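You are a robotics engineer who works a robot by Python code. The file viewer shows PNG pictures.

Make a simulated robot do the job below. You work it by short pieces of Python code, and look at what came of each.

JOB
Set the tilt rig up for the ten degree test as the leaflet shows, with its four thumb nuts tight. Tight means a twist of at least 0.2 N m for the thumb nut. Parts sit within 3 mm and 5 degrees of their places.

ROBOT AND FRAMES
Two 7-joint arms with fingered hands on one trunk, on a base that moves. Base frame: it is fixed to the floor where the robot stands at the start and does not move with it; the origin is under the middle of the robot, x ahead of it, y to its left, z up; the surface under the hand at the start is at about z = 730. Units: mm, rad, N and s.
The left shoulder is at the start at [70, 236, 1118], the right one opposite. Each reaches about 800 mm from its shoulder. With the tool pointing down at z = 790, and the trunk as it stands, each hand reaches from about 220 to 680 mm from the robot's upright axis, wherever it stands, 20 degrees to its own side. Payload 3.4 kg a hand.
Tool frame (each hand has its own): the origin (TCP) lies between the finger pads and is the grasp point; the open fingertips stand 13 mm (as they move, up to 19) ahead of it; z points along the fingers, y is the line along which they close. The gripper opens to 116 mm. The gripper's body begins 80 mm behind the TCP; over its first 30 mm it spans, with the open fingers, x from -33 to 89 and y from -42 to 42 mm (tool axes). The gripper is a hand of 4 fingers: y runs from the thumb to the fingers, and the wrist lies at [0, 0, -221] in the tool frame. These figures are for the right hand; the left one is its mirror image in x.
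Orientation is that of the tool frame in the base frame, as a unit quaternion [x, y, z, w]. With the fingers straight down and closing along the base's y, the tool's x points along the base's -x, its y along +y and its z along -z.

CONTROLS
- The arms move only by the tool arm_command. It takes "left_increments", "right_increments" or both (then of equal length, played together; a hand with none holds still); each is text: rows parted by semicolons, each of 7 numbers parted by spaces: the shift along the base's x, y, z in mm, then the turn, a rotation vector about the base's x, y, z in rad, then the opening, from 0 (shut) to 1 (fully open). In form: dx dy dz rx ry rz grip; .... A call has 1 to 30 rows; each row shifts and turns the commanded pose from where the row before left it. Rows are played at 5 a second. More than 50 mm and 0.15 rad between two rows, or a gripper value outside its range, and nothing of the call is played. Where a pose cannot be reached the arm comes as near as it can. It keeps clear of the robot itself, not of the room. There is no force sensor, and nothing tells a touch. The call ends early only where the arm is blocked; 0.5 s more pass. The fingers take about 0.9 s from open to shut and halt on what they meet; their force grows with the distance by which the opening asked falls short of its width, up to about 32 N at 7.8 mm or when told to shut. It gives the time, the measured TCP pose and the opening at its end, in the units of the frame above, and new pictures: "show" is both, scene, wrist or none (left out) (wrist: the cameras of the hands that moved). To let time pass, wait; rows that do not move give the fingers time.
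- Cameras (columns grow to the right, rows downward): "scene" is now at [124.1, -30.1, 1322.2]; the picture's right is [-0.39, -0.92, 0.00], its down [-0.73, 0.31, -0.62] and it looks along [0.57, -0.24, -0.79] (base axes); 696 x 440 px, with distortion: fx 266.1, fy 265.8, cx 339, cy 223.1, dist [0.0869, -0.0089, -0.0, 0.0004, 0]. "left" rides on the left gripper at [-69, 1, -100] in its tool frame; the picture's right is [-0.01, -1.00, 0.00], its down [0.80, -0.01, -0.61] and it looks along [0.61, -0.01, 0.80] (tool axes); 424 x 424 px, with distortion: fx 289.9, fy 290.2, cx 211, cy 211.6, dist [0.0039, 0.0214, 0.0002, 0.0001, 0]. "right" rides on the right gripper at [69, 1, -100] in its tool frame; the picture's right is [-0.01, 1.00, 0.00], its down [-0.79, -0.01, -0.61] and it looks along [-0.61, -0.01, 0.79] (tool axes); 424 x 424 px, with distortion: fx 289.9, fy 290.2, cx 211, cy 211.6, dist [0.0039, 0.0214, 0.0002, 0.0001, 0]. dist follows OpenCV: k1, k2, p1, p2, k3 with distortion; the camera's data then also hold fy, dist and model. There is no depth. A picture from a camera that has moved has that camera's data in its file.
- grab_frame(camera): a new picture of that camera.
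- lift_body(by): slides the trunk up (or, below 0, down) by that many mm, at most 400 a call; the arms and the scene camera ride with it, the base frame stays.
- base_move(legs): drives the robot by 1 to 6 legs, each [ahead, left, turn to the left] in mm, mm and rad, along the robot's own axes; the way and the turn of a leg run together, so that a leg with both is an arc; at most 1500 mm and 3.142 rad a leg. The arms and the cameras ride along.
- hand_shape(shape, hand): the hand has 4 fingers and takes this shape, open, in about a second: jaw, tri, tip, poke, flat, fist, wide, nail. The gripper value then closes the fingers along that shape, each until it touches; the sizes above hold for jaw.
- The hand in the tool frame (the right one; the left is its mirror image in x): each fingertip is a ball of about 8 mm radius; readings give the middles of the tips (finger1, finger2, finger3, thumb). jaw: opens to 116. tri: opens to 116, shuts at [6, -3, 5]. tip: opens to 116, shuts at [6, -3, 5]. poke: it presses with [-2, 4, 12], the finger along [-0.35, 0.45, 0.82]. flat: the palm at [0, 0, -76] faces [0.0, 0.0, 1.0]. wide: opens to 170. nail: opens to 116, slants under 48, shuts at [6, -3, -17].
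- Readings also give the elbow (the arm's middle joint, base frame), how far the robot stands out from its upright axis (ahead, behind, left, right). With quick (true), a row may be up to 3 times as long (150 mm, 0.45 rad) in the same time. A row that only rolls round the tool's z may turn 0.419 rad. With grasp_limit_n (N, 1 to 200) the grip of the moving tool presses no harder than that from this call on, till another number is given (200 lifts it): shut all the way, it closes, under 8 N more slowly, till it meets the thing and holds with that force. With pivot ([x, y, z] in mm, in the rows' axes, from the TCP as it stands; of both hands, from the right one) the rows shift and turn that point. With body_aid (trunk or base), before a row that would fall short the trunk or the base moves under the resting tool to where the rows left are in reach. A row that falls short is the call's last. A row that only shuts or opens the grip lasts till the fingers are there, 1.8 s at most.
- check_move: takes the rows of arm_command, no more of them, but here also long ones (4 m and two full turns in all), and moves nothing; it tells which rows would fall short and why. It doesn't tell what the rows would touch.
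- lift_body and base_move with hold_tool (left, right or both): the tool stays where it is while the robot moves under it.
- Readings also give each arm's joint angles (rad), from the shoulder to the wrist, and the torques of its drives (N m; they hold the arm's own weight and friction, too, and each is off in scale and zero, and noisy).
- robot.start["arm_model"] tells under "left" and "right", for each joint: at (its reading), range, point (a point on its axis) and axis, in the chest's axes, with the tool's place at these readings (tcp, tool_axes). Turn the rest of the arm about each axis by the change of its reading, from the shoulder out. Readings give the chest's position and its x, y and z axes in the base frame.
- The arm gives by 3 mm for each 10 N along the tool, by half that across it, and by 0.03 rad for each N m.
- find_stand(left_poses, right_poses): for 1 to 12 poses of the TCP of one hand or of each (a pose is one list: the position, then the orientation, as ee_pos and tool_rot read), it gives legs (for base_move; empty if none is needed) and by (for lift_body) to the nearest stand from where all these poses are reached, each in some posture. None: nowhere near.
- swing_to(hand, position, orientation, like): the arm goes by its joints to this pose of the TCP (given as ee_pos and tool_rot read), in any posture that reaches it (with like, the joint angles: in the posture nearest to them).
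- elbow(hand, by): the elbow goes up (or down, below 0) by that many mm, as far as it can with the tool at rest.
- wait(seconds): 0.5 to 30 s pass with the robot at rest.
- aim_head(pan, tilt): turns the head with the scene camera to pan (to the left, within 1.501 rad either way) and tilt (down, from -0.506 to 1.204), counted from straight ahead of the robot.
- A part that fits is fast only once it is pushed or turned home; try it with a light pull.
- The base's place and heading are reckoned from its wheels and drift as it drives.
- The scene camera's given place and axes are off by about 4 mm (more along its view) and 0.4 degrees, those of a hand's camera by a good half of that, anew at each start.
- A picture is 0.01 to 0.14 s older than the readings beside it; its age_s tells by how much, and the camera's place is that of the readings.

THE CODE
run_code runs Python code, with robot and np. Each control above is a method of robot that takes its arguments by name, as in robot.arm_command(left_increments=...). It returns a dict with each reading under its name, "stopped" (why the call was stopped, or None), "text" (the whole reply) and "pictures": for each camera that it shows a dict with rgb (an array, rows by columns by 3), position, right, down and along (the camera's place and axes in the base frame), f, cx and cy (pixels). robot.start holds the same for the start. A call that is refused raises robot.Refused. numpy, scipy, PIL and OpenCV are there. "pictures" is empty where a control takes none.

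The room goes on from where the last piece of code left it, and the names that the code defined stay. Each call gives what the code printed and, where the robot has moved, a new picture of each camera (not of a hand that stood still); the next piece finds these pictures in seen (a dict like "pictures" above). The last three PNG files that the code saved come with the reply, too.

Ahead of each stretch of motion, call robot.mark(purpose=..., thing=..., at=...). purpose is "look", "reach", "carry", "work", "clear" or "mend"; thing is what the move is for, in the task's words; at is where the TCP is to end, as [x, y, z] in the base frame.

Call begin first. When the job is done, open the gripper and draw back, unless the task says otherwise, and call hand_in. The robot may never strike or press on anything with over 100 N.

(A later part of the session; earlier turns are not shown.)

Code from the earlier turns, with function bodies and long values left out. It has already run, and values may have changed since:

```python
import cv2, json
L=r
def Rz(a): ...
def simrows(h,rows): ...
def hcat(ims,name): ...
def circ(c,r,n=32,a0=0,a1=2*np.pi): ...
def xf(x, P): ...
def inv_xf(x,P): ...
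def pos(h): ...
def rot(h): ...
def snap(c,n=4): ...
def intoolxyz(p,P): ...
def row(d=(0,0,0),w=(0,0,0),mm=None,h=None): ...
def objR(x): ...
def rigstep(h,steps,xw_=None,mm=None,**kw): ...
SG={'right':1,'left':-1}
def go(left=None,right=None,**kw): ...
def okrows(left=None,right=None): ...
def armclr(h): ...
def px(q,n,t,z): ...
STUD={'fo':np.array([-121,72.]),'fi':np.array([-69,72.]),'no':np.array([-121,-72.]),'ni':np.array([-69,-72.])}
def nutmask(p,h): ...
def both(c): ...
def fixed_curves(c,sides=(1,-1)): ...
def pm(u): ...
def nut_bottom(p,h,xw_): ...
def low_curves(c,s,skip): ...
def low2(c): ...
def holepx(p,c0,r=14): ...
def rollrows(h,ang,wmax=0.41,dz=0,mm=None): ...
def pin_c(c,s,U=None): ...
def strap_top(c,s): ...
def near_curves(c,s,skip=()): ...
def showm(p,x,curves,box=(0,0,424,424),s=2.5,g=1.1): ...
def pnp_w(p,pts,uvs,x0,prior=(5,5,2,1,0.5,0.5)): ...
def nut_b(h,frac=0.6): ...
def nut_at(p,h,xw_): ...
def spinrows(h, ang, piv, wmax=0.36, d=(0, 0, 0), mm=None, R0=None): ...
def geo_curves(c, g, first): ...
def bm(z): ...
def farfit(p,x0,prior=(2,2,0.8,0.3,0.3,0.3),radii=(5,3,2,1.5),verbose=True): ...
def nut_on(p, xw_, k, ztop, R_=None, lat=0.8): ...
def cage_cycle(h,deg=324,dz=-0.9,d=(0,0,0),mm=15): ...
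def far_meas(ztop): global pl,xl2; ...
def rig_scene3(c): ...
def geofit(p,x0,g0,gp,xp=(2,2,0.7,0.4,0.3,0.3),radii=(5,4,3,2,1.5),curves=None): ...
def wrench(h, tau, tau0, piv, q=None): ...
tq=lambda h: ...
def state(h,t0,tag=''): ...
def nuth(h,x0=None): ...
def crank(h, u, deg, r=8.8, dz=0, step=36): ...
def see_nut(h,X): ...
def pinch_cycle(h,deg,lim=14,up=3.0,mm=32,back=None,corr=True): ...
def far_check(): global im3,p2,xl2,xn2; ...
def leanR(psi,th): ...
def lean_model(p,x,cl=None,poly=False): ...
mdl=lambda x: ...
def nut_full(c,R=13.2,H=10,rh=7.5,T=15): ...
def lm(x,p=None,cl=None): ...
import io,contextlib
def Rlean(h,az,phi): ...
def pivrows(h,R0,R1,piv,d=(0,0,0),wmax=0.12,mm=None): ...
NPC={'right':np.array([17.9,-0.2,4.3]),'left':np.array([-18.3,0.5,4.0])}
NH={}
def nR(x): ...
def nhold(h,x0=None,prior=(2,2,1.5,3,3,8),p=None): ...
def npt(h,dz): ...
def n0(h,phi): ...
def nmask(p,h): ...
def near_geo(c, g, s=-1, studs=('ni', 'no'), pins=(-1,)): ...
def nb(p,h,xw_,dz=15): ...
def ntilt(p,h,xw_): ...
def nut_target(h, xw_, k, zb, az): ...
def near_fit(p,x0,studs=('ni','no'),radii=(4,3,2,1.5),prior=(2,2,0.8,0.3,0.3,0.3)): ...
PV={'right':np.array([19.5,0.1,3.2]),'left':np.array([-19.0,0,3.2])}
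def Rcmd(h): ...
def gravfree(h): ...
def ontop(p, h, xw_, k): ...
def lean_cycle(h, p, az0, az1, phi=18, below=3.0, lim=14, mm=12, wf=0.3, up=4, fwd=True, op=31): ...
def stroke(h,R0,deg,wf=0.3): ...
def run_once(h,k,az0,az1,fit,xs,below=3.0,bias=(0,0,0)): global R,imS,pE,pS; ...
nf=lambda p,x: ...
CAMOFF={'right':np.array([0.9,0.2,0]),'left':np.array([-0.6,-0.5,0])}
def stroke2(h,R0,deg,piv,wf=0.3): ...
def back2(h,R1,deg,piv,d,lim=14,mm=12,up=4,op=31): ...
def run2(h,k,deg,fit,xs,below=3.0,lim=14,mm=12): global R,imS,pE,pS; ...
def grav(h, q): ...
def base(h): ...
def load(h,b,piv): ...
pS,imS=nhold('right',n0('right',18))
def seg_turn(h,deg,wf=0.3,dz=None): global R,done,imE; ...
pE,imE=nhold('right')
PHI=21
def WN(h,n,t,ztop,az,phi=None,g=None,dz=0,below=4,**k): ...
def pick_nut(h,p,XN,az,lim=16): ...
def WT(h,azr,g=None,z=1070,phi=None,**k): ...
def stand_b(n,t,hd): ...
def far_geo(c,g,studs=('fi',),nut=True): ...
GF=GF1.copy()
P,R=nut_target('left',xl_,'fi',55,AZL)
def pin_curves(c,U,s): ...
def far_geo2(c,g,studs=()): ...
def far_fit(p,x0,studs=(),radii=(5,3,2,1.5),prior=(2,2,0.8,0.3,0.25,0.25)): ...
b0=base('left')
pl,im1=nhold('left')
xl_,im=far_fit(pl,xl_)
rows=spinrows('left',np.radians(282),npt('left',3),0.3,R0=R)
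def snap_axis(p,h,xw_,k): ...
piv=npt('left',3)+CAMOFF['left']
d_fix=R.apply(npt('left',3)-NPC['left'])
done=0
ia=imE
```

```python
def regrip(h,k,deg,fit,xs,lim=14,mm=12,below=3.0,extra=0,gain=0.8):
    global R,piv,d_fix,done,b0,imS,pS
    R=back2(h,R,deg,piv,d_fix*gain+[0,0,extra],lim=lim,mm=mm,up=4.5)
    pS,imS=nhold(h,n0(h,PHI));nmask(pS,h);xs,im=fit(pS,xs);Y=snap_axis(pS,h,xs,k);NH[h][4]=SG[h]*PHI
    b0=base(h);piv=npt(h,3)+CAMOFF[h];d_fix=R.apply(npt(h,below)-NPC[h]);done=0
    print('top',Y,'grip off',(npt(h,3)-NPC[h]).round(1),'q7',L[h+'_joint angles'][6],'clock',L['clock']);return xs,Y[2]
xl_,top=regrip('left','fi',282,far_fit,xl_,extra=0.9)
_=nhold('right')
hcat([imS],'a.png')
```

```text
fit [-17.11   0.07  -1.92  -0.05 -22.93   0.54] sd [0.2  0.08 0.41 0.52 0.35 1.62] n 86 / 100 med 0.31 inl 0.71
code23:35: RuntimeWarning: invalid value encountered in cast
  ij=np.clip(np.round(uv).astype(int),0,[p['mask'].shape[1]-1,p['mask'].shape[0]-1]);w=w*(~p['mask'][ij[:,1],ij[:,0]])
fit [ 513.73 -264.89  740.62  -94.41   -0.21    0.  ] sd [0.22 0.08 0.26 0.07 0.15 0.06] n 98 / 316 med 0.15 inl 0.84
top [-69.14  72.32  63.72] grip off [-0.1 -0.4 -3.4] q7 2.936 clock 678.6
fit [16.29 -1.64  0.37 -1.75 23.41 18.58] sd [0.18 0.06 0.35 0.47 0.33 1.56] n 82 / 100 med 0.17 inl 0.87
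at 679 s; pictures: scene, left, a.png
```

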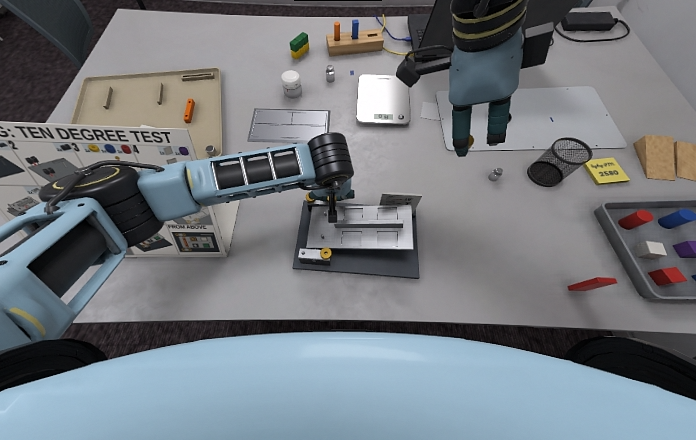

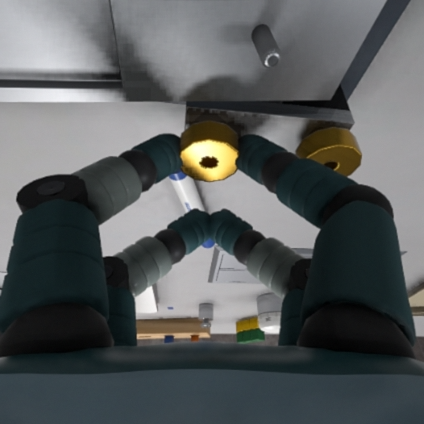

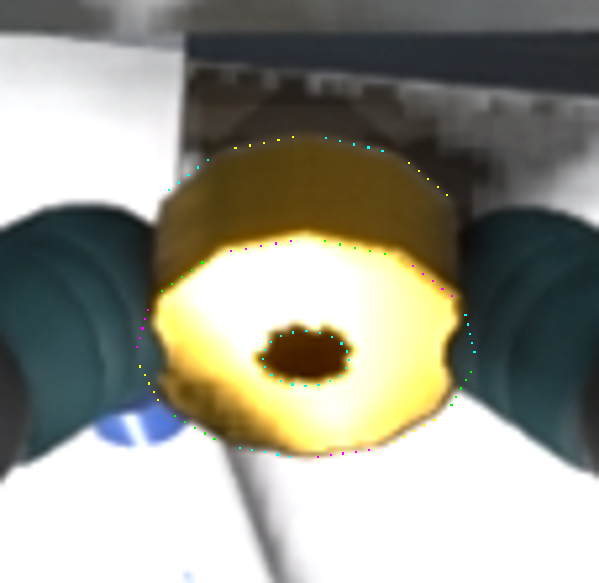

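```python
h='left'
robot.mark(purpose="mend",thing="thumb nut",at=[float(v) for v in pos('left')])
go([row(mm=29,h=h),row(R.apply([0,-0.4,0])+[0,0,2.0],mm=29,h=h)]+[row(mm=12,h=h)]*4,quick=True,grasp_limit_n=14)
b0=base(h)
go([row((0,0,-1.5),h=h),row((0,0,-1.4),h=h)])
pl,im1=nhold('left');nmask(pl,'left');xl_,im=far_fit(pl,xl_);Y=snap_axis(pl,h,xl_,'fi');NH[h][4]=-PHI
print(Y,(npt(h,3)-NPC[h]).round(1),load(h,b0,PV[h]),L['left_fingertips'])
hcat([im,im1],'a.png')
```

```text
fit [-17.61   0.53  -1.71   0.11 -23.14  28.06] sd [0.2  0.09 0.42 0.62 0.34 1.76] n 81 / 100 med 0.25 inl 0.74
fit [ 512.9  -265.06  741.64  -94.46   -0.14   -0.03] sd [0.23 0.08 0.27 0.07 0.15 0.06] n 99 / 316 med 0.12 inl 0.86
[-69.13  72.32  63.83] [-0.3  0.  -2.5] (array([-1.7,  0.4,  5.5]), 0.046) [[-18.9, 16.1, 3.9], [19.1, 4.9, 1.4], [19.0, -5.4, 0.9], [-18.5, -16.6, 4.0]]
at 682 s; pictures: scene, a.png
```

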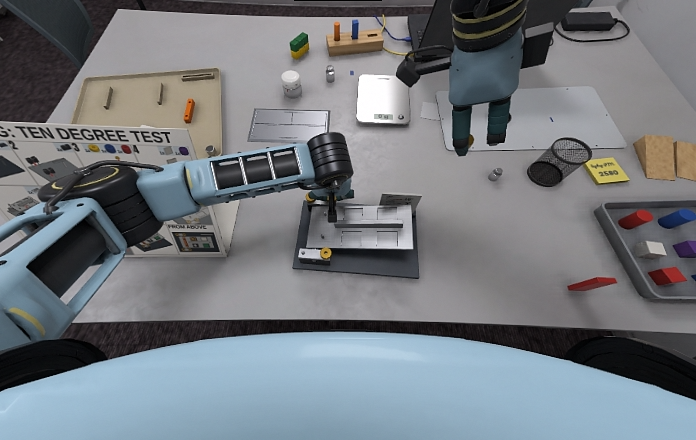

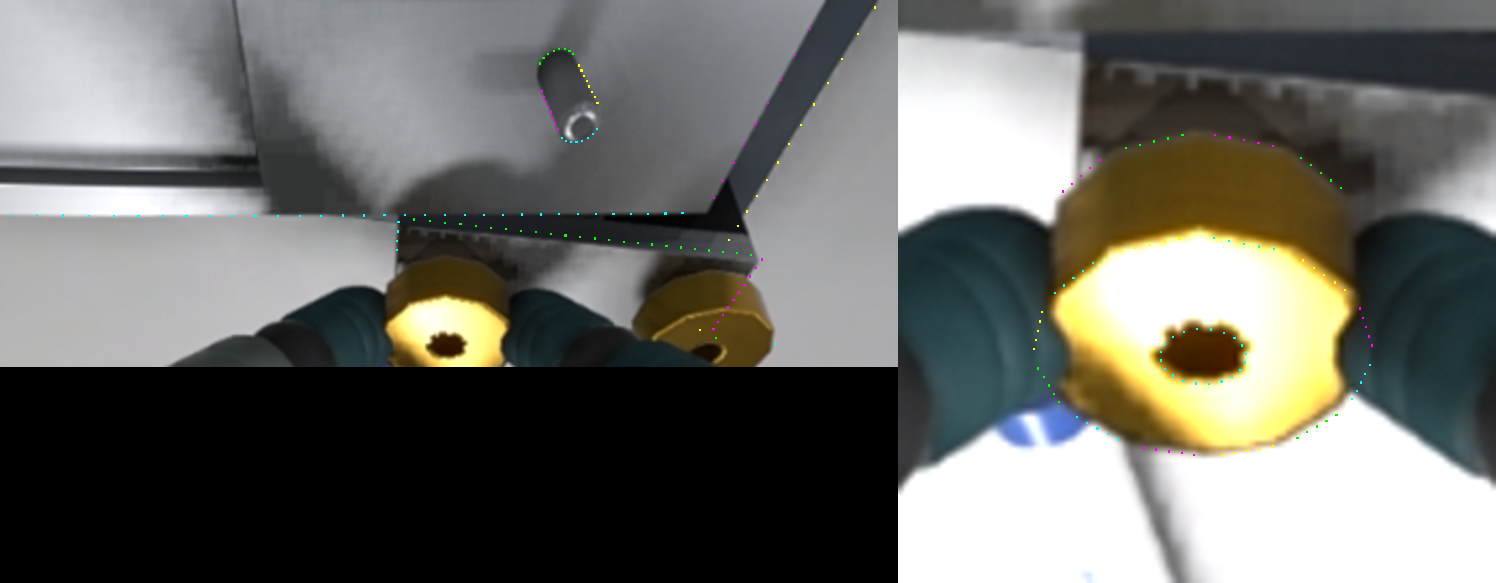

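```python
def far_geo3(c,g):
    o=far_geo2(c,g);X=np.array([*STUD['fo'],58.5]);an=np.arctan2(c[1]-X[1],c[0]-X[0])
    return o+[circ(X-[0,0,9.9],12.75,14,an-1.2,an+1.2),circ(X,12.75,12,an-1.2,an+1.2)]
g0=GF.copy();g0[1]-=2.2;x0=np.r_[515.2,-264.9,741.4,-94.35,-0.12,-0.04]
gp=np.array([0.7,2,0.1,0.6, 0.05,0.05,0.05,0.05, 0.05,0.05,0.05])
g2,x2,im=geofit(pl,x0,g0,gp,xp=(1.5,1.5,0.7,0.2,0.2,0.2),curves=far_geo3,radii=(4,3,2,1.5))
print(ontop(pl,'left',x2,'fi'),GF)
hcat([im],'a.png')
```

```text
fit [  -1.26   -0.32   -1.04   -0.25    0.31   -0.3    -0.34   -0.18   -0.06    0.33    1.69  514.62 -265.23  741.4   -94.45   -0.13    0.07] sd [0.17 0.12 0.09 0.13 0.05 0.05 0.05 0.05 0.05 0.05 0.05 0.29 0.17 0.31 0.12 0.13 0.09] n 135 / 342 med 0.14 inl 0.9
[-69.46  72.28  62.46] [-1.16  1.38 -1.05 -0.37  0.31 -0.28 -0.33 -0.17 -0.06  0.33  1.69]
at 682 s; pictures: a.png
```

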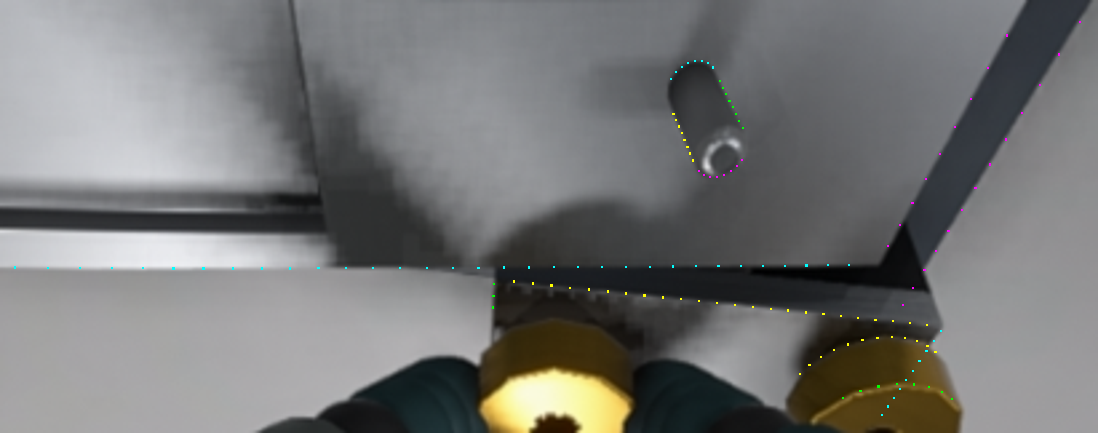

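```python
GF=g2.copy();xl_=x2
def far_fit(p,x0,radii=(5,3,2,1.5)):
    global GF
    x0=np.r_[x0[:4],-0.1,0.0];f=io.StringIO()
    with contextlib.redirect_stdout(f): g,x,im=geofit(p,x0,GF,np.array([0.5,1.5,0.02,0.4]+[0.01]*7),xp=(1.5,1.5,0.7,0.2,0.2,0.2),curves=far_geo3,radii=radii)
    GF[[0,1,3]]=g[[0,1,3]];print('plate',g[[0,1,3]].round(2),'rig',x.round(2),f.getvalue().split(' n ')[1],end='');return x,im
def back2(h,R1,deg,piv,d,lim=14,mm=12,up=9,op=31):
    b=spinrows(h,-np.radians(deg),piv,0.42,np.array(d),mm=op,R0=R1);n=len(b);up=9
    b[0][2]+=4;b[1][2]+=up-4-2.5;b[-1][2]-=3
    rows=[row((0,0,2.5),mm=op,h=h)]+b+[row((0,0,-4.5),mm=op,h=h),row((0,0,-1.5),mm=26,h=h)]+[row(mm=mm,h=h)]*3
    go(**{h:rows},quick=True,grasp_limit_n=lim);return Rz(np.radians(deg))*R1
Y=snap_axis(pl,h,xl_,'fi');NH[h][4]=-PHI;print((npt(h,3)-NPC[h]).round(1))
robot.mark(purpose="work",thing="thumb nut",at=[float(v) for v in pos('left')])
piv=npt(h,3)+CAMOFF[h];d_fix=R.apply(npt(h,3)-NPC[h]);done=0
go([row((0,0,1.8),h=h)])
M,s=seg_turn('left',282,0.3,0.0);ia=imE
xl_,top=regrip('left','fi',282,far_fit,xl_,extra=-0.8,below=2.5)
_=nhold('right')
hcat([ia,imS],'a.png')
```

```text
[ 0.7  0.  -0.6]
fit [-18.18   0.47   0.33  -0.1  -23.11  21.87] sd [0.2  0.07 0.44 0.59 0.44 1.75] n 79 / 100 med 0.27 inl 0.67
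  turned 282 F [ 2.1 -0.8 -1.4] twist 0.069 j7 0.14 slip -6.2 [[-18.9, 16.1, 3.9], [19.1, 4.9, 1.4], [19.0, -5.4, 0.9], [-18.5, -15.6, 4.7]]
fit [-18.26   1.07  -0.88   0.01 -23.51  29.98] sd [0.2  0.08 0.42 0.56 0.33 1.62] n 82 / 100 med 0.27 inl 0.77
plate [-1.2  -0.27 -0.24] rig [ 515.5  -264.73  741.2   -94.52   -0.07    0.03] 133 / 342 med 0.13 inl 0.89
top [-69.41  72.29  61.71] grip off [-0.1  0.6 -0.1] q7 2.953 clock 690.7
fit [16.27 -0.66  0.18  0.14 23.51 19.88] sd [0.18 0.06 0.36 0.46 0.34 1.49] n 81 / 100 med 0.16 inl 0.89
at 691 s; pictures: scene, a.png
```

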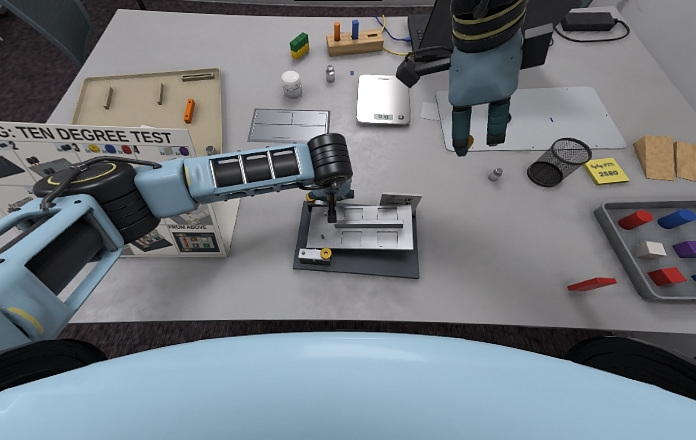

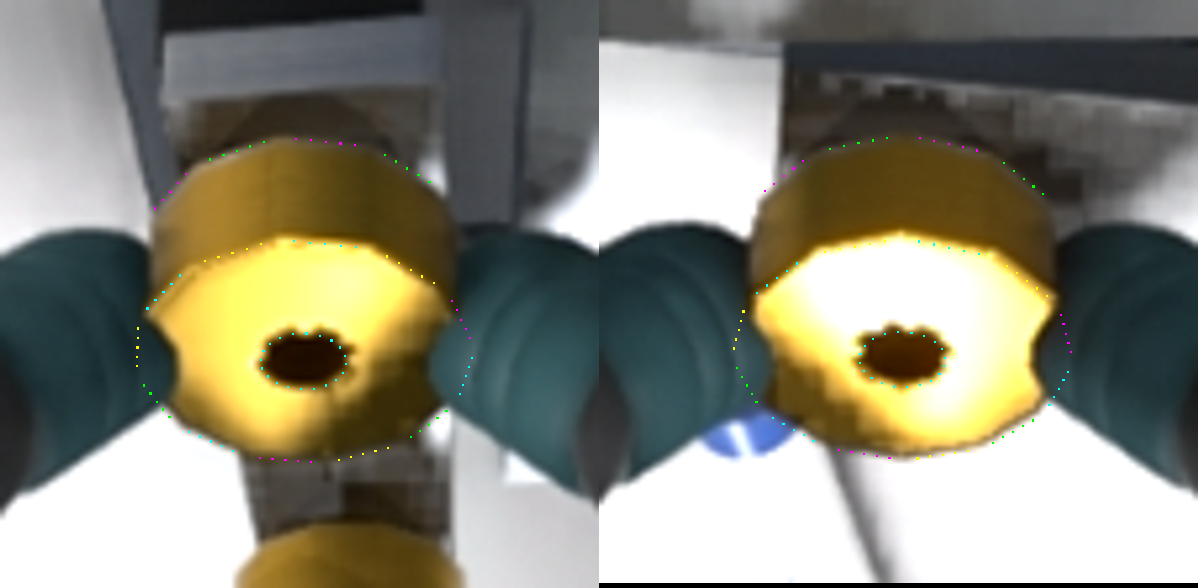

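```python
while top>59.7:
    y_before=GF[1]
    M,s=seg_turn('left',282,0.32,-0.5)
    if M>0.2 or np.abs(load('left',b0,piv)[0]).max()>9: print('check');break
    xl_,top=regrip('left','fi',282,far_fit,xl_,extra=-0.2,below=min(2.5,top-1.5-57.3))
    _=nhold('right')
    if abs(GF[1]-y_before)>0.6 or abs(NH['right'][1])>2.6 or np.abs(npt('left',3)-NPC['left']).max()>3: print('check');break
hcat([imE,imS],'a.png')
```

```text
fit [-18.45   1.41   0.33   0.33 -22.5   18.93] sd [0.19 0.07 0.43 0.6  0.45 1.64] n 80 / 100 med 0.26 inl 0.68
  turned 282 F [0.9 0.6 0.4] twist 0.087 j7 0.14 slip -11.1 [[-19.0, 18.1, 3.8], [19.1, 5.1, 1.0], [18.8, -5.8, 0.3], [-18.5, -15.6, 4.7]]
fit [-18.26   0.59  -0.27   0.38 -23.39   1.08] sd [0.2  0.07 0.42 0.54 0.34 1.68] n 81 / 100 med 0.19 inl 0.72
code232:8: RuntimeWarning: invalid value encountered in cast
  uv=fproj(q,C);k=(uv>0).all(1)&(uv<423).all(1);ij=np.clip(uv.round().astype(int),0,423);o.append((q,C,k&~q['mask'][ij[:,1],ij[:,0]]))
plate [-1.14 -0.29 -0.11] rig [ 515.76 -263.89  742.46  -94.45   -0.01    0.2 ] 133 / 342 med 0.15 inl 0.91
top [-69.37  72.3   61.06] grip off [-0.2  0.1  0.4] q7 2.969 clock 698.8
fit [16.31 -0.65  0.14  0.14 23.49 19.53] sd [0.18 0.06 0.35 0.45 0.33 1.52] n 82 / 100 med 0.17 inl 0.89
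fit [-18.73   1.17   1.31   0.25 -22.87  21.82] sd [0.19 0.07 0.43 0.56 0.43 1.65] n 79 / 100 med 0.29 inl 0.67
  turned 282 F [ 1.5 -0.7 -2.5] twist 0.085 j7 0.13 slip -9.3 [[-18.9, 16.9, 4.4], [19.5, 6.1, 1.0], [19.9, -6.5, 0.8], [-18.6, -16.0, 4.5]]
fit [-18.23   0.94   1.1    0.42 -23.66   2.06] sd [0.19 0.07 0.41 0.56 0.34 1.56] n 78 / 100 med 0.17 inl 0.77
plate [-1.1  -0.33 -0.17] rig [ 515.9  -264.63  741.66  -94.49   -0.12    0.02] 134 / 342 med 0.13 inl 0.9
top [-69.34  72.3   60.22] grip off [0.  0.5 2.1] q7 3.009 clock 707.2
fit [16.29 -0.66  0.18  0.17 23.54 19.73] sd [0.17 0.06 0.35 0.45 0.33 1.5 ] n 82 / 100 med 0.16 inl 0.89
fit [-17.56   0.74   2.97   0.71 -22.95  22.35] sd [0.19 0.07 0.42 0.58 0.41 1.68] n 81 / 105 med 0.27 inl 0.78
  turned 282 F [ 0.1  2.  -1.9] twist 0.055 j7 0.18 slip -9.7 [[-18.1, 17.6, 4.8], [19.6, 6.1, 0.4], [19.9, -6.5, 0.8], [-18.0, -15.9, 4.0]]
fit [-19.36   0.49   0.76   1.04 -23.24  23.54] sd [0.23 0.09 0.5  0.69 0.48 2.03] n 80 / 100 med 0.4 inl 0.62
plate [-1.16 -0.34 -0.13] rig [ 514.28 -265.86  742.12  -94.43   -0.08    0.11] 136 / 342 med 0.16 inl 0.88
top [-69.19  72.31  59.52] grip off [-1.4  0.   1.3] q7 3.016 clock 715.6
fit [16.3  -0.66  0.17  0.22 23.54 19.75] sd [0.18 0.06 0.35 0.45 0.33 1.52] n 82 / 100 med 0.15 inl 0.89
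at 716 s; pictures: scene, a.png
```

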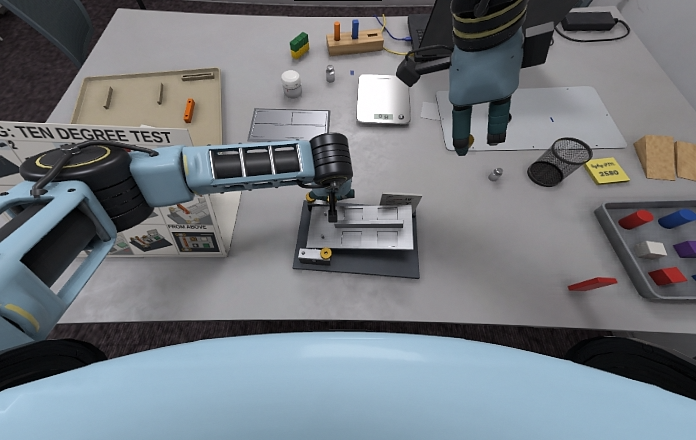

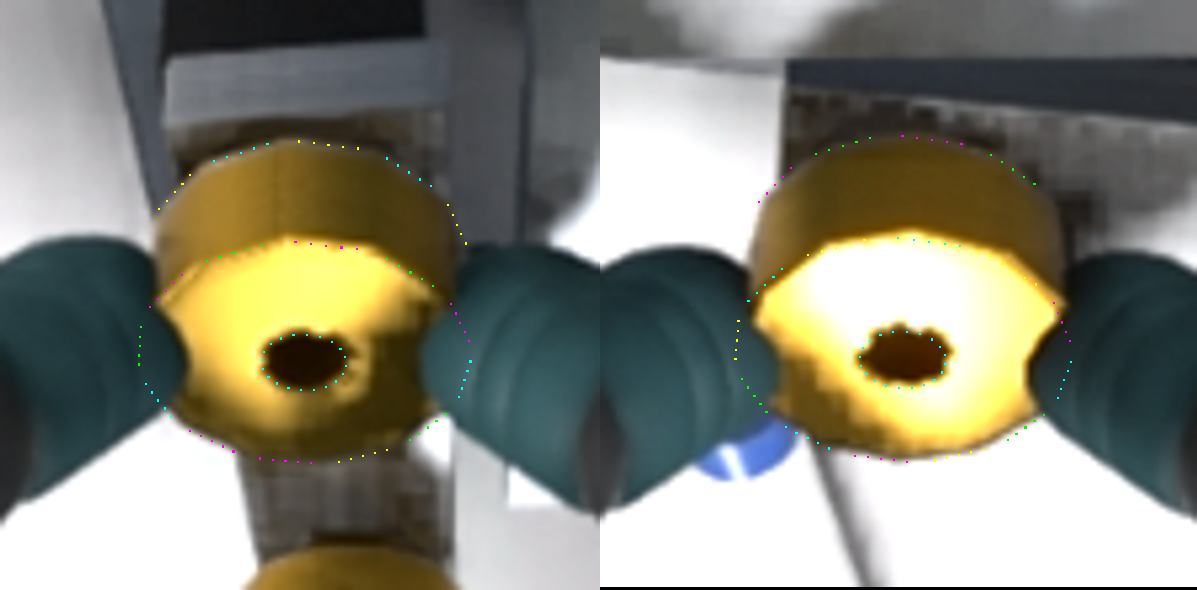

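```python
import inspect
robot.mark(purpose='work',thing='far inner thumb nut',at=[float(v) for v in pos('left')])
M,s=seg_turn('left',282,0.32,-0.4)
imE.save('a.png') if hasattr(imE,'save') else cv2.imwrite('a.png',imE[...,::-1])
```

```text
fit [-17.12  -0.99   3.44   0.68 -21.56  24.76] sd [0.34 0.15 0.73 1.17 0.86 3.14] n 43 / 100 med 0.61 inl 0.49
  turned 282 F [-8.1  1.8 -3.4] twist 0.27 j7 0.0 slip 1.2 [[-18.9, 17.6, 4.6], [19.6, 6.1, 0.4], [18.9, -5.8, -0.6], [-18.7, -16.0, 3.4]]
at 720 s; pictures: scene, left, a.png
```

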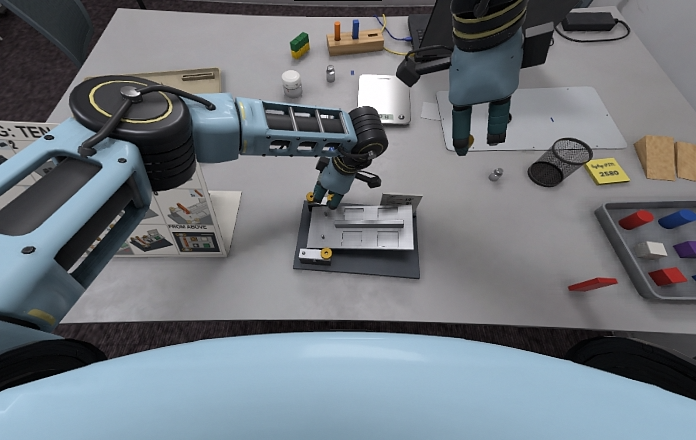

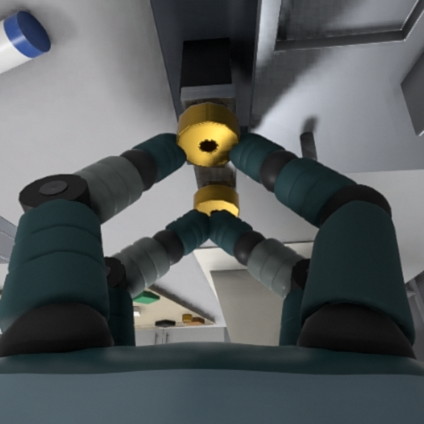

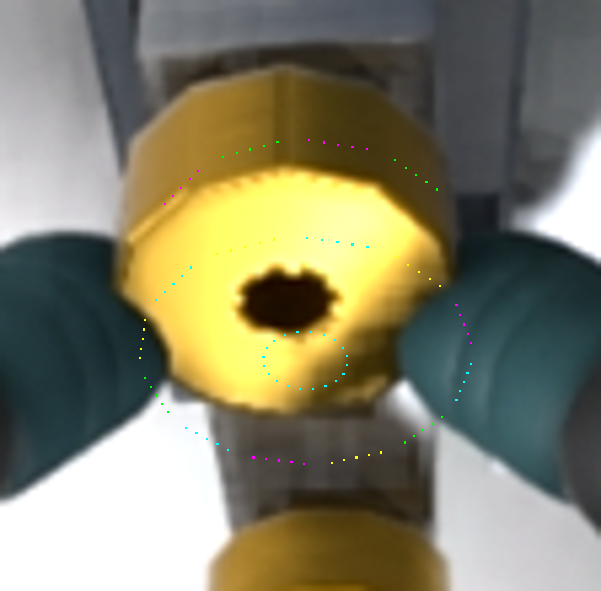

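```python
print(NH['left'])
x0=NH['left'].copy(); x0[0]-=3.5; x0[1]+=1.3
p,im=nhold('left',x0,prior=(3,3,1.5,3,3,8))
print(NH['left'].round(2))
nmask(p,'left'); GF0=GF.copy()
x,im2=far_fit(p,xl_)
print(ontop(p,'left',x,'fi'), nb(p,'left',x,0), ntilt(p,'left',x))
print(load('left',b0,piv), tq('left'), L['left_joint angles'])
im.save('a.png'); im2.save('b.png')
```

```text
[-17.12  -0.99   3.44   0.68 -21.56  24.76]
fit [-22.33   0.87   2.62   0.8  -23.53  -0.95] sd [0.17 0.06 0.46 0.68 0.41 1.55] n 82 / 100 med 0.37 inl 0.66
[-22.33   0.87   2.62   0.8  -23.53  -0.95]
plate [-0.8  -0.17 -0.12] rig [ 516.05 -264.85  741.84  -94.35   -0.09   -0.07] 77 / 342 med 0.14 inl 0.81
[-69.02  72.75  58.4 ] [-70.26  72.87  57.22] [-1.54  1.32]
(array([-8.1,  1.8, -3.4]), 0.27) [ 9.72 -5.64  5.74  2.83  0.89 -1.59  0.  ] [1.421, 0.01, -1.911, 1.223, -1.775, 1.545, -2.03]
at 720 s; pictures: a.png, b.png
```

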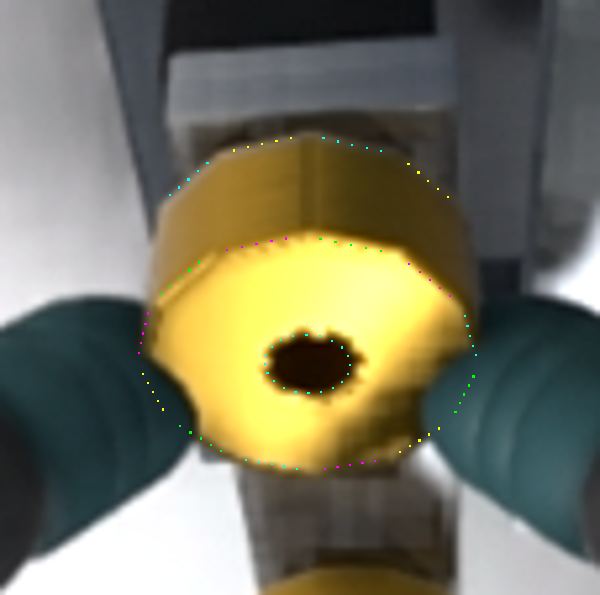

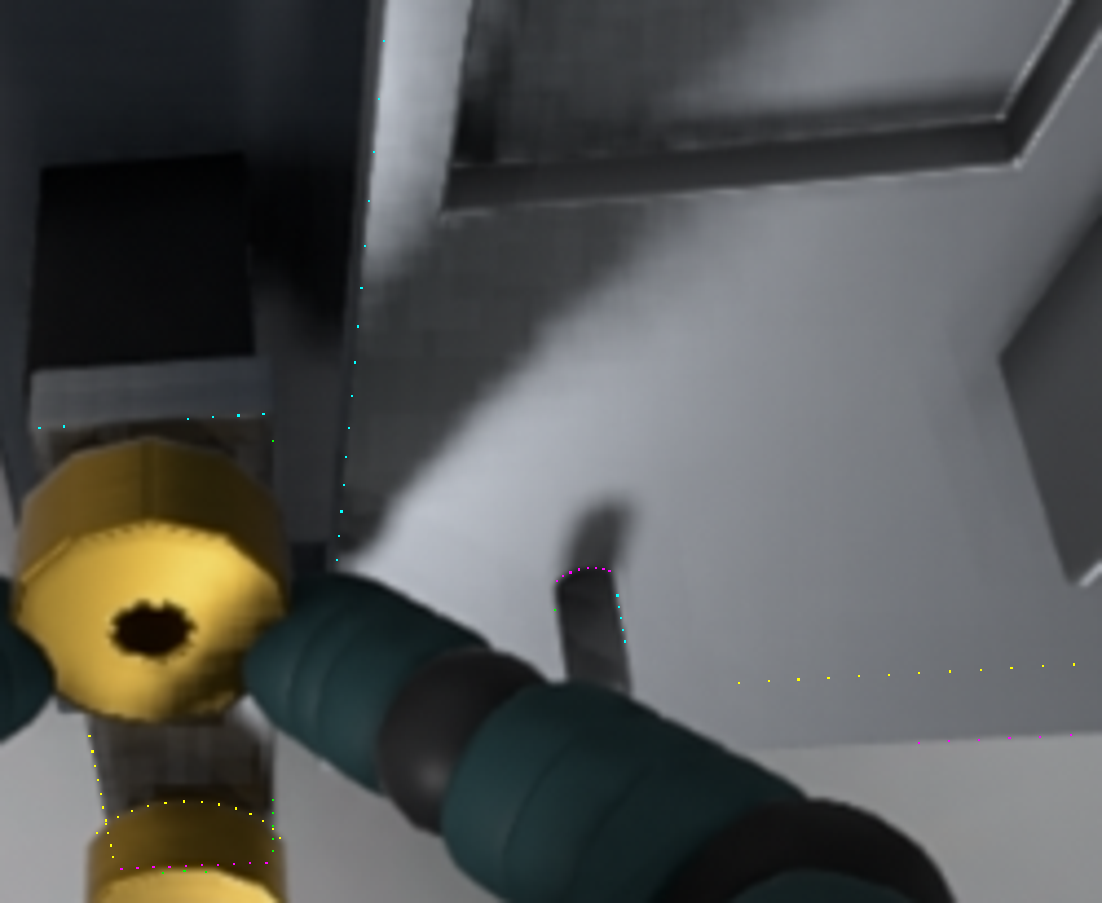

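```python
xl_=x
Y=snap_axis(p,'left',xl_,'fi');NH['left'][4]=SG['left']*PHI
piv=npt('left',3)+CAMOFF['left'];d_fix=R.apply(npt('left',1.2)-NPC['left']);print(piv,d_fix,NPC,CAMOFF)
xl_,top=regrip('left','fi',70,far_fit,xl_,lim=30,mm=10,below=1.2)
print(L['left_fingertips'],tq('left'));imS.save('a.png')
```

```text
[-24.72   0.35   3.87] [-2.87 -4.6  -0.37] {'right': array([17.9, -0.2,  4. ]), 'left': array([-18.3,   0.5,   3.8])} {'right': array([-0.1, -0.1,  0. ]), 'left': array([-0.6, -0.5,  0. ])}
fit [-16.35   0.85  -0.36  -2.49 -22.39  24.01] sd [0.39 0.14 0.8  1.22 0.66 3.5 ] n 41 / 100 med 0.5 inl 0.54
plate [-0.56  0.71  0.29] rig [ 513.57 -265.21  741.76  -94.4    -0.28   -0.  ] 74 / 342 med 0.17 inl 0.86
top [-65.37  70.62  65.76] grip off [-0.9  0.3 -4.6] q7 -1.112 clock 722.7
[[-19.3, 22.4, 4.3], [18.4, 6.0, -0.9], [19.0, -5.6, -0.5], [-19.1, -13.2, 1.0]] [ 8.28 -5.42  4.25  3.47  2.   -1.21  0.02]
at 723 s; pictures: scene, left, a.png
```

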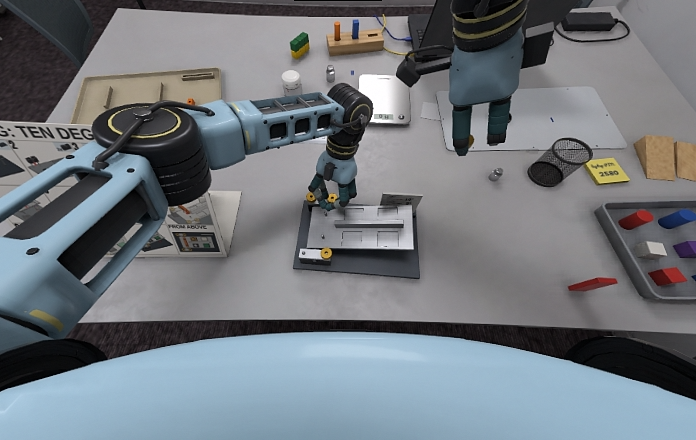

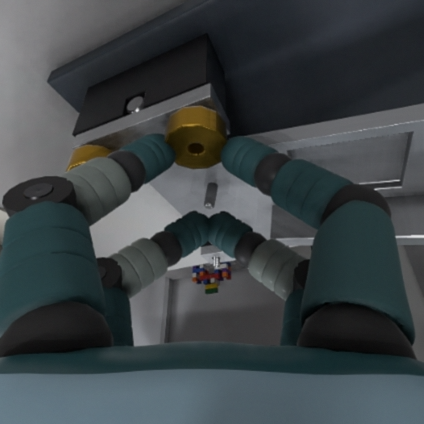

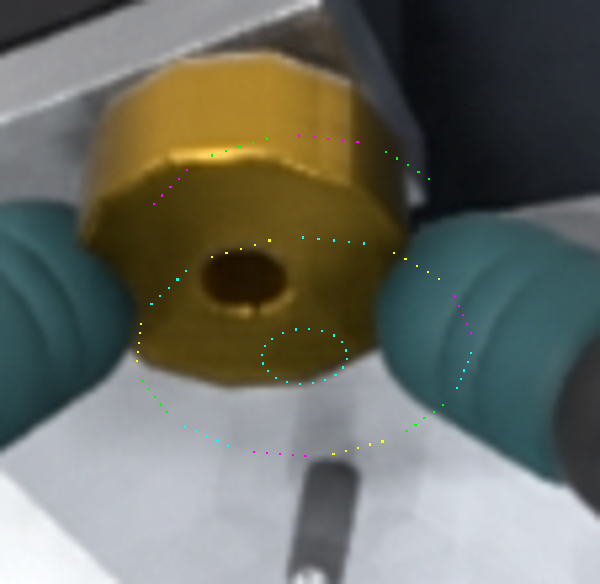

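```python
x0=np.array([-22,4.0,3.0,0,-22,0])
p,im=nhold('left',x0,prior=(3,3,1.5,3,3,8))
nmask(p,'left'); GF=GF0.copy()
x,im2=far_fit(p,np.array([515.5,-265.2,741.8,-94.3,0,0]))
print(ontop(p,'left',x,'fi'), nb(p,'left',x,0), ntilt(p,'left',x))
print(tq('left'), L['left_joint angles'],pos('left'),(rot('left')*R.inv()).as_rotvec())
im.save('a.png'); im2.save('b.png')
```

```text
fit [-21.49   5.43   1.82  -0.57 -21.94   8.09] sd [0.21 0.06 0.52 0.64 0.61 1.77] n 77 / 100 med 0.27 inl 0.77
plate [-1.    0.44  0.5 ] rig [ 513.7  -265.63  741.98  -94.43   -0.31    0.1 ] 74 / 342 med 0.16 inl 0.88
[-69.93  72.79  58.53] [-69.63  73.37  59.15] [ 0.   -0.85]
[ 8.28 -5.42  4.25  3.47  2.   -1.21  0.02] [1.312, -0.003, -1.73, 0.946, -1.525, 1.628, -1.112] [ 272.32 -305.29  810.43] [0.01 0.   0.02]
at 723 s; pictures: a.png, b.png
```

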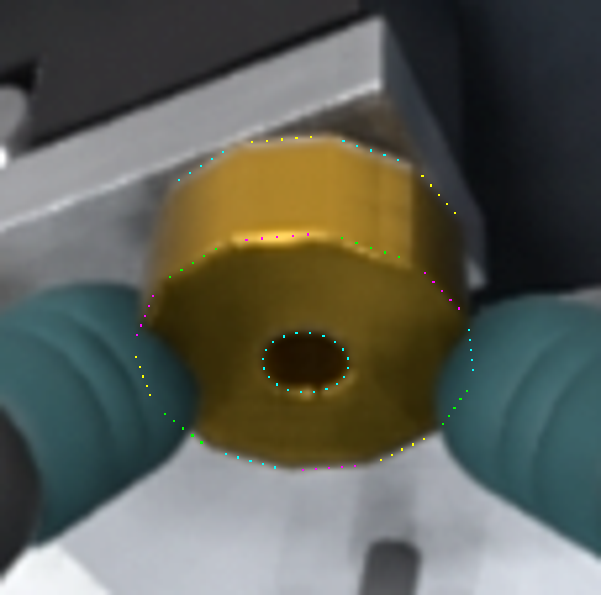

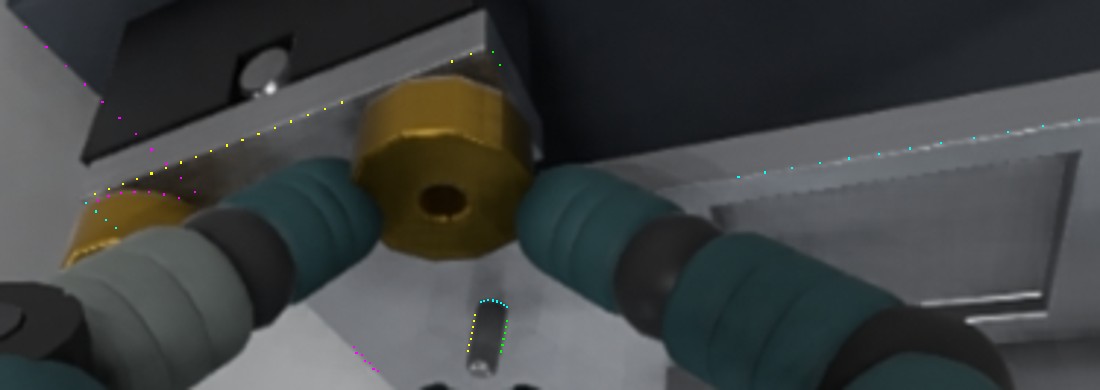

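```python
h='left';xl_=x
Y=snap_axis(p,h,xl_,'fi');NH[h][4]=SG[h]*PHI
d=R.apply(npt(h,1.8)-NPC[h]);print(d,objR(xl_).inv().apply(d), inv_xf(xl_,pos(h)+rot(h).apply(NPC[h])))
robot.mark(purpose='mend',thing='far inner thumb nut',at=[float(v) for v in pos(h)+d])
d=d*np.array([0.85,0.85,1])
go(left=[row(mm=30,h=h),row(d*0.6,mm=30,h=h),row(d*0.4,mm=28,h=h)],grasp_limit_n=30)
bopen=base(h);print(tq(h))
go(left=[row(mm=10,h=h)]*3,grasp_limit_n=30)
pS,imS=nhold(h,n0(h,PHI));nmask(pS,h);GF=GF0.copy();xs,im=far_fit(pS,xl_)
print(ontop(pS,h,xs,'fi'),nb(pS,h,xs,0),L['left_fingertips'],tq(h),inv_xf(xs,pos(h)+rot(h).apply(NPC[h])))
imS.save('a.png')
```

```text
[ 5.8   0.3  -1.75] [-3.16  4.88 -1.72] [-66.65  67.98  58.47]
[10.25 -2.    2.91  1.27  0.51 -0.03  0.16]
fit [-18.19   4.83  -0.9   -0.7  -23.42  35.77] sd [0.22 0.08 0.49 0.54 0.43 1.81] n 72 / 100 med 0.29 inl 0.71
plate [-1.05 -3.01 -0.15] rig [ 515.28 -265.77  741.5   -94.37   -0.09   -0.14] 43 / 342 med 0.12 inl 0.88
[-69.64  72.64  58.25] [-69.08  73.69  59.28] [[-18.9, 22.1, 4.2], [19.1, 5.1, 1.8], [19.0, -4.9, 1.9], [-18.9, -11.8, 2.8]] [10.78 -1.98  3.09  1.4   0.59  0.05  0.11] [-65.83  70.39  54.88]
at 726 s; pictures: scene, left, a.png
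```

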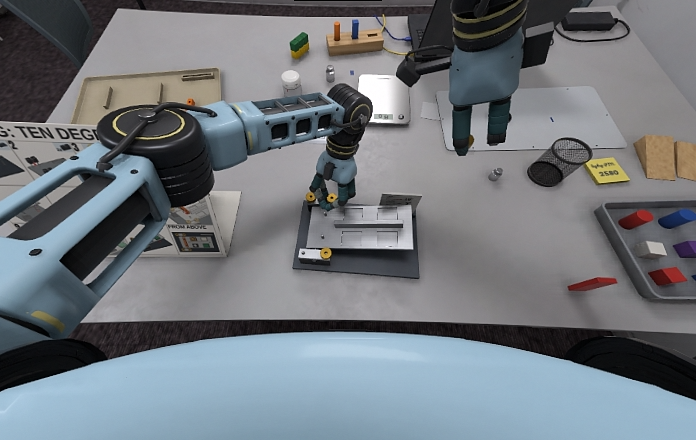

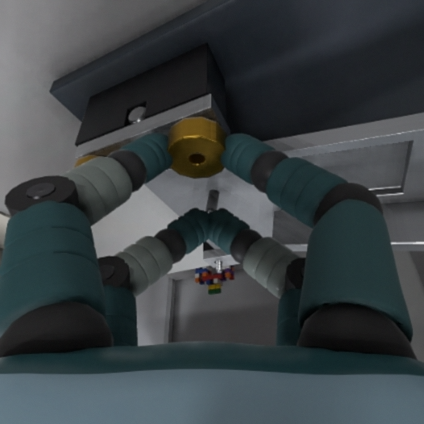

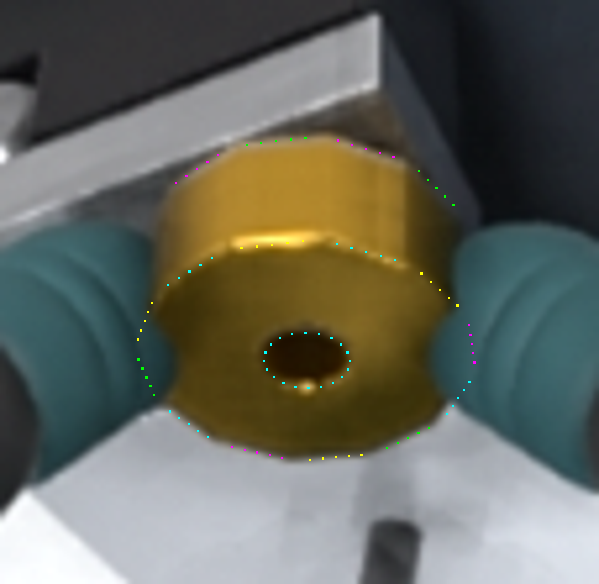

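```python
print(base('left'),bopen,b0)
qe=[1.421, 0.01, -1.911, 1.223, -1.775, 1.545, -2.03];be=np.array([9.72,-5.64,5.74,2.83,0.89,-1.59,0.])-grav('left',qe);print(be)
print(wrench('left',base('left'),np.r_[np.zeros(6),0.23],npt('left',3)).round(2))
print(wrench('left',b0,np.r_[np.zeros(6),0.23],npt('left',3)).round(2))
print(wrench('left',be,np.r_[np.zeros(6),0.23],npt('left',3),qe).round(2))
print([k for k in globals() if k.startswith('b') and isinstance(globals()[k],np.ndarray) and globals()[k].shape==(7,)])
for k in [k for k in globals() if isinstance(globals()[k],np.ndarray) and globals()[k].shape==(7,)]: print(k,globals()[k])
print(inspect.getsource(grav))
```

```text
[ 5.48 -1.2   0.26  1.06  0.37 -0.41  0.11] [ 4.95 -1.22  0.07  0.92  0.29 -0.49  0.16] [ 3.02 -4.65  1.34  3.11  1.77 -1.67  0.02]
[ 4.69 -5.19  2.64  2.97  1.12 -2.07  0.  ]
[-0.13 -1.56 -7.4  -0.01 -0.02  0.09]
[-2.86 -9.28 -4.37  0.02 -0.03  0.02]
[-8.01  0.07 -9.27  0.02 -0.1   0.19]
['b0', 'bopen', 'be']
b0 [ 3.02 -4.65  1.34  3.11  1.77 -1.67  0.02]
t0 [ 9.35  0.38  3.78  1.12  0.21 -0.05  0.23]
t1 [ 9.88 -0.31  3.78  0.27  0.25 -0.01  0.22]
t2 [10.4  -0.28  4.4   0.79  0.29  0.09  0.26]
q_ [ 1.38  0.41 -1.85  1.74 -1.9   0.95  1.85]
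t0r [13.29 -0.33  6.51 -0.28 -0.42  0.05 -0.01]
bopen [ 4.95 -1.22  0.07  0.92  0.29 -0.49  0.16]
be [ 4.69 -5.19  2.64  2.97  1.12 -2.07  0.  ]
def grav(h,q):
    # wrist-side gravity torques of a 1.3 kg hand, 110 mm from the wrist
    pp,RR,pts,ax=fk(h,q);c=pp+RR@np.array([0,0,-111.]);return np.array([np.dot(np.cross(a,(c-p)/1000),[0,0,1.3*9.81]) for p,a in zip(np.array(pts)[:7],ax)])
at 726 s; pictures: none, as the robot has not moved
```

```python
h='left';xl_=xs;GF=GF0.copy()
Y=snap_axis(pS,h,xl_,'fi');NH[h][4]=SG[h]*PHI
piv=npt(h,3)+CAMOFF[h];b0=base(h);b0[6]=0.2;done=0;print(piv)
robot.mark(purpose='work',thing='far inner thumb nut',at=[float(v) for v in pos(h)])
M,s=seg_turn(h,32,0.13,0.8)
print(tq(h));imE.save('a.png')
```

```text
[-19.14   4.4    3.3 ]
fit [-18.25   4.35   0.94  -0.59 -22.79   6.89] sd [0.2  0.07 0.44 0.61 0.41 1.82] n 77 / 100 med 0.19 inl 0.77
  turned 32 F [ 2.9  2.2 -1.8] twist 0.066 j7 0.18 slip 1.1 [[-19.1, 21.1, 4.0], [19.1, 5.1, 1.8], [19.0, -4.9, 1.9], [-19.0, -12.3, 3.8]]
[11.7  -0.72  3.11  0.21 -0.12  0.76  0.18]
at 727 s; pictures: scene, left, a.png
```

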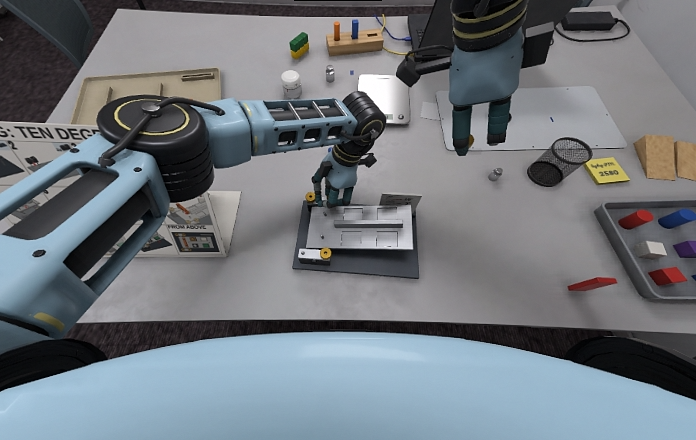

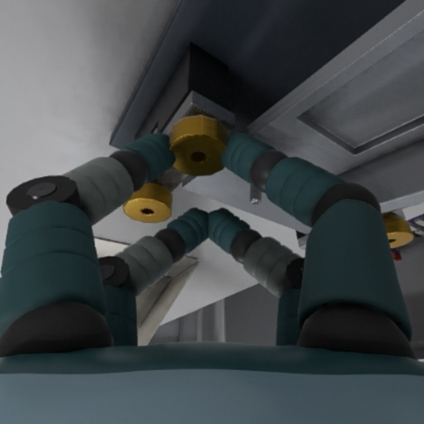

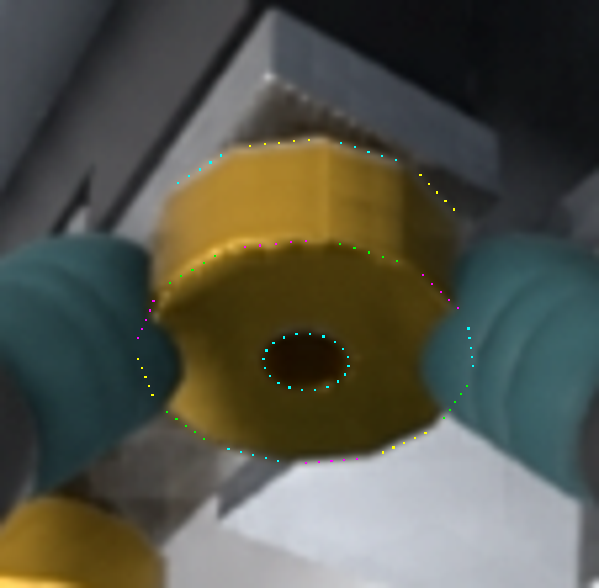

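```python
M,s=seg_turn(h,37,0.15,0.2)
print(tq(h),L['left_joint angles']);imE.save('a.png')
pE=snap(h,6);nmask(pE,h);x,im=far_fit(pE,xl_);print(ontop(pE,h,x,'fi'))
```

```text
fit [-19.23   7.53   0.72  -7.77 -20.31  16.05] sd [0.37 0.1  0.77 1.07 0.79 2.47] n 38 / 100 med 0.4 inl 0.66
  turned 69 F [13.6  0.5  2.8] twist 0.222 j7 0.01 slip 9.2 [[-19.3, 20.0, 4.5], [19.1, 5.1, 1.8], [19.0, -4.9, 1.9], [-20.6, -10.5, 3.1]]
[11.63  5.21  0.3  -2.01 -1.16  2.8   0.01] [1.417, 0.009, -1.906, 1.232, -1.765, 1.536, -2.005]
plate [-0.96 -0.38 -0.05] rig [ 515.62 -265.52  741.68  -94.35   -0.02   -0.02] 47 / 342 med 0.14 inl 0.83
[-68.47  76.22  54.33]
at 729 s; pictures: scene, left, a.png
```

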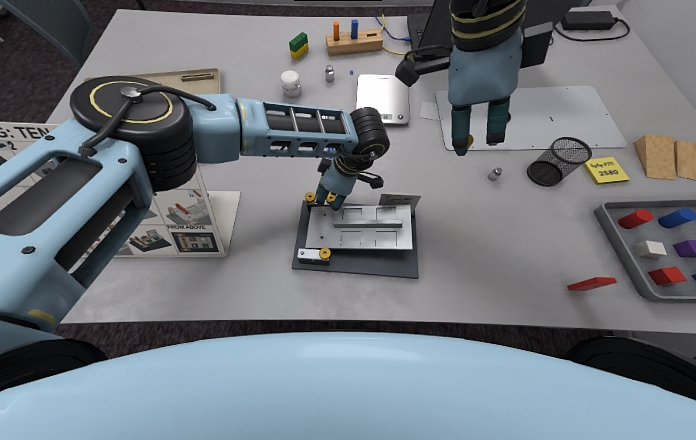

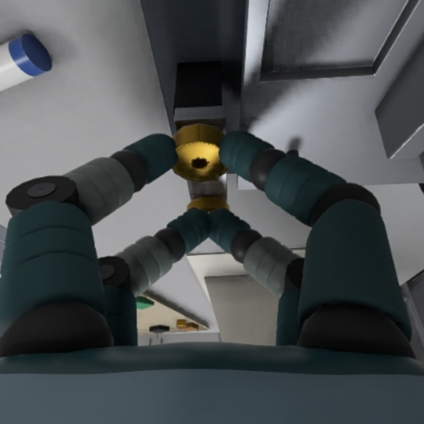

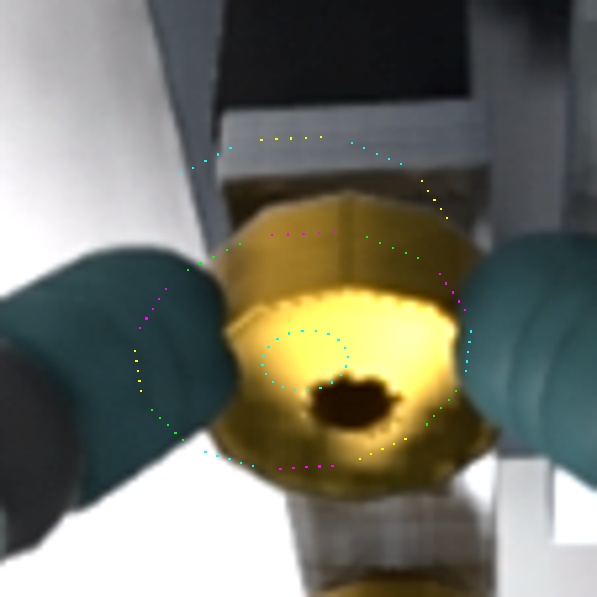

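```python
x0=np.array([-15.5,3.6,0.5,0,-22,0])
p,im=nhold('left',x0,prior=(3,3,1.5,3,3,8))
nmask(p,'left'); GF=GF0.copy()
x,im2=far_fit(p,xl_)
print(ontop(p,'left',x,'fi'), nb(p,'left',x,0), ntilt(p,'left',x))
print(pos('left'),(rot('left')*R.inv()).as_rotvec().round(3))
print('piv now',pos(h)+rot(h).apply(piv),' piv at start',pS['tp']+pS['tR'].apply(piv))
print('idle',inv_xf(x,pos(h)+rot(h).apply([19,0,2])),'pinch',inv_xf(x,pos(h)+rot(h).apply([-19,4,4])))
print(wrench('left',base('left'),b0,npt('left',3)).round(2))
ps=snap('scene',4)
im.save('a.png'); im2.save('b.png')
```

```text
fit [-14.28   4.12   2.76   0.15 -22.5   -0.81] sd [0.21 0.08 0.44 0.61 0.38 1.68] n 76 / 100 med 0.19 inl 0.82
plate [-0.94 -0.34 -0.07] rig [ 515.64 -265.24  741.58  -94.35   -0.     -0.08] 47 / 342 med 0.14 inl 0.85
[-69.04  72.45  58.74] [-67.95  72.33  59.69] [-1.42  0.76]
[ 291.45 -306.3   808.9 ] [-0.    0.01  0.01]
piv now [ 285.73 -322.56  798.94]  piv at start [ 288.5  -318.58  796.24]
idle [-98.94  70.44  72.39] pinch [-64.01  71.91  56.85]
[13.5   0.49  2.82  0.04 -0.05  0.25]
at 729 s; pictures: a.png, b.png
```

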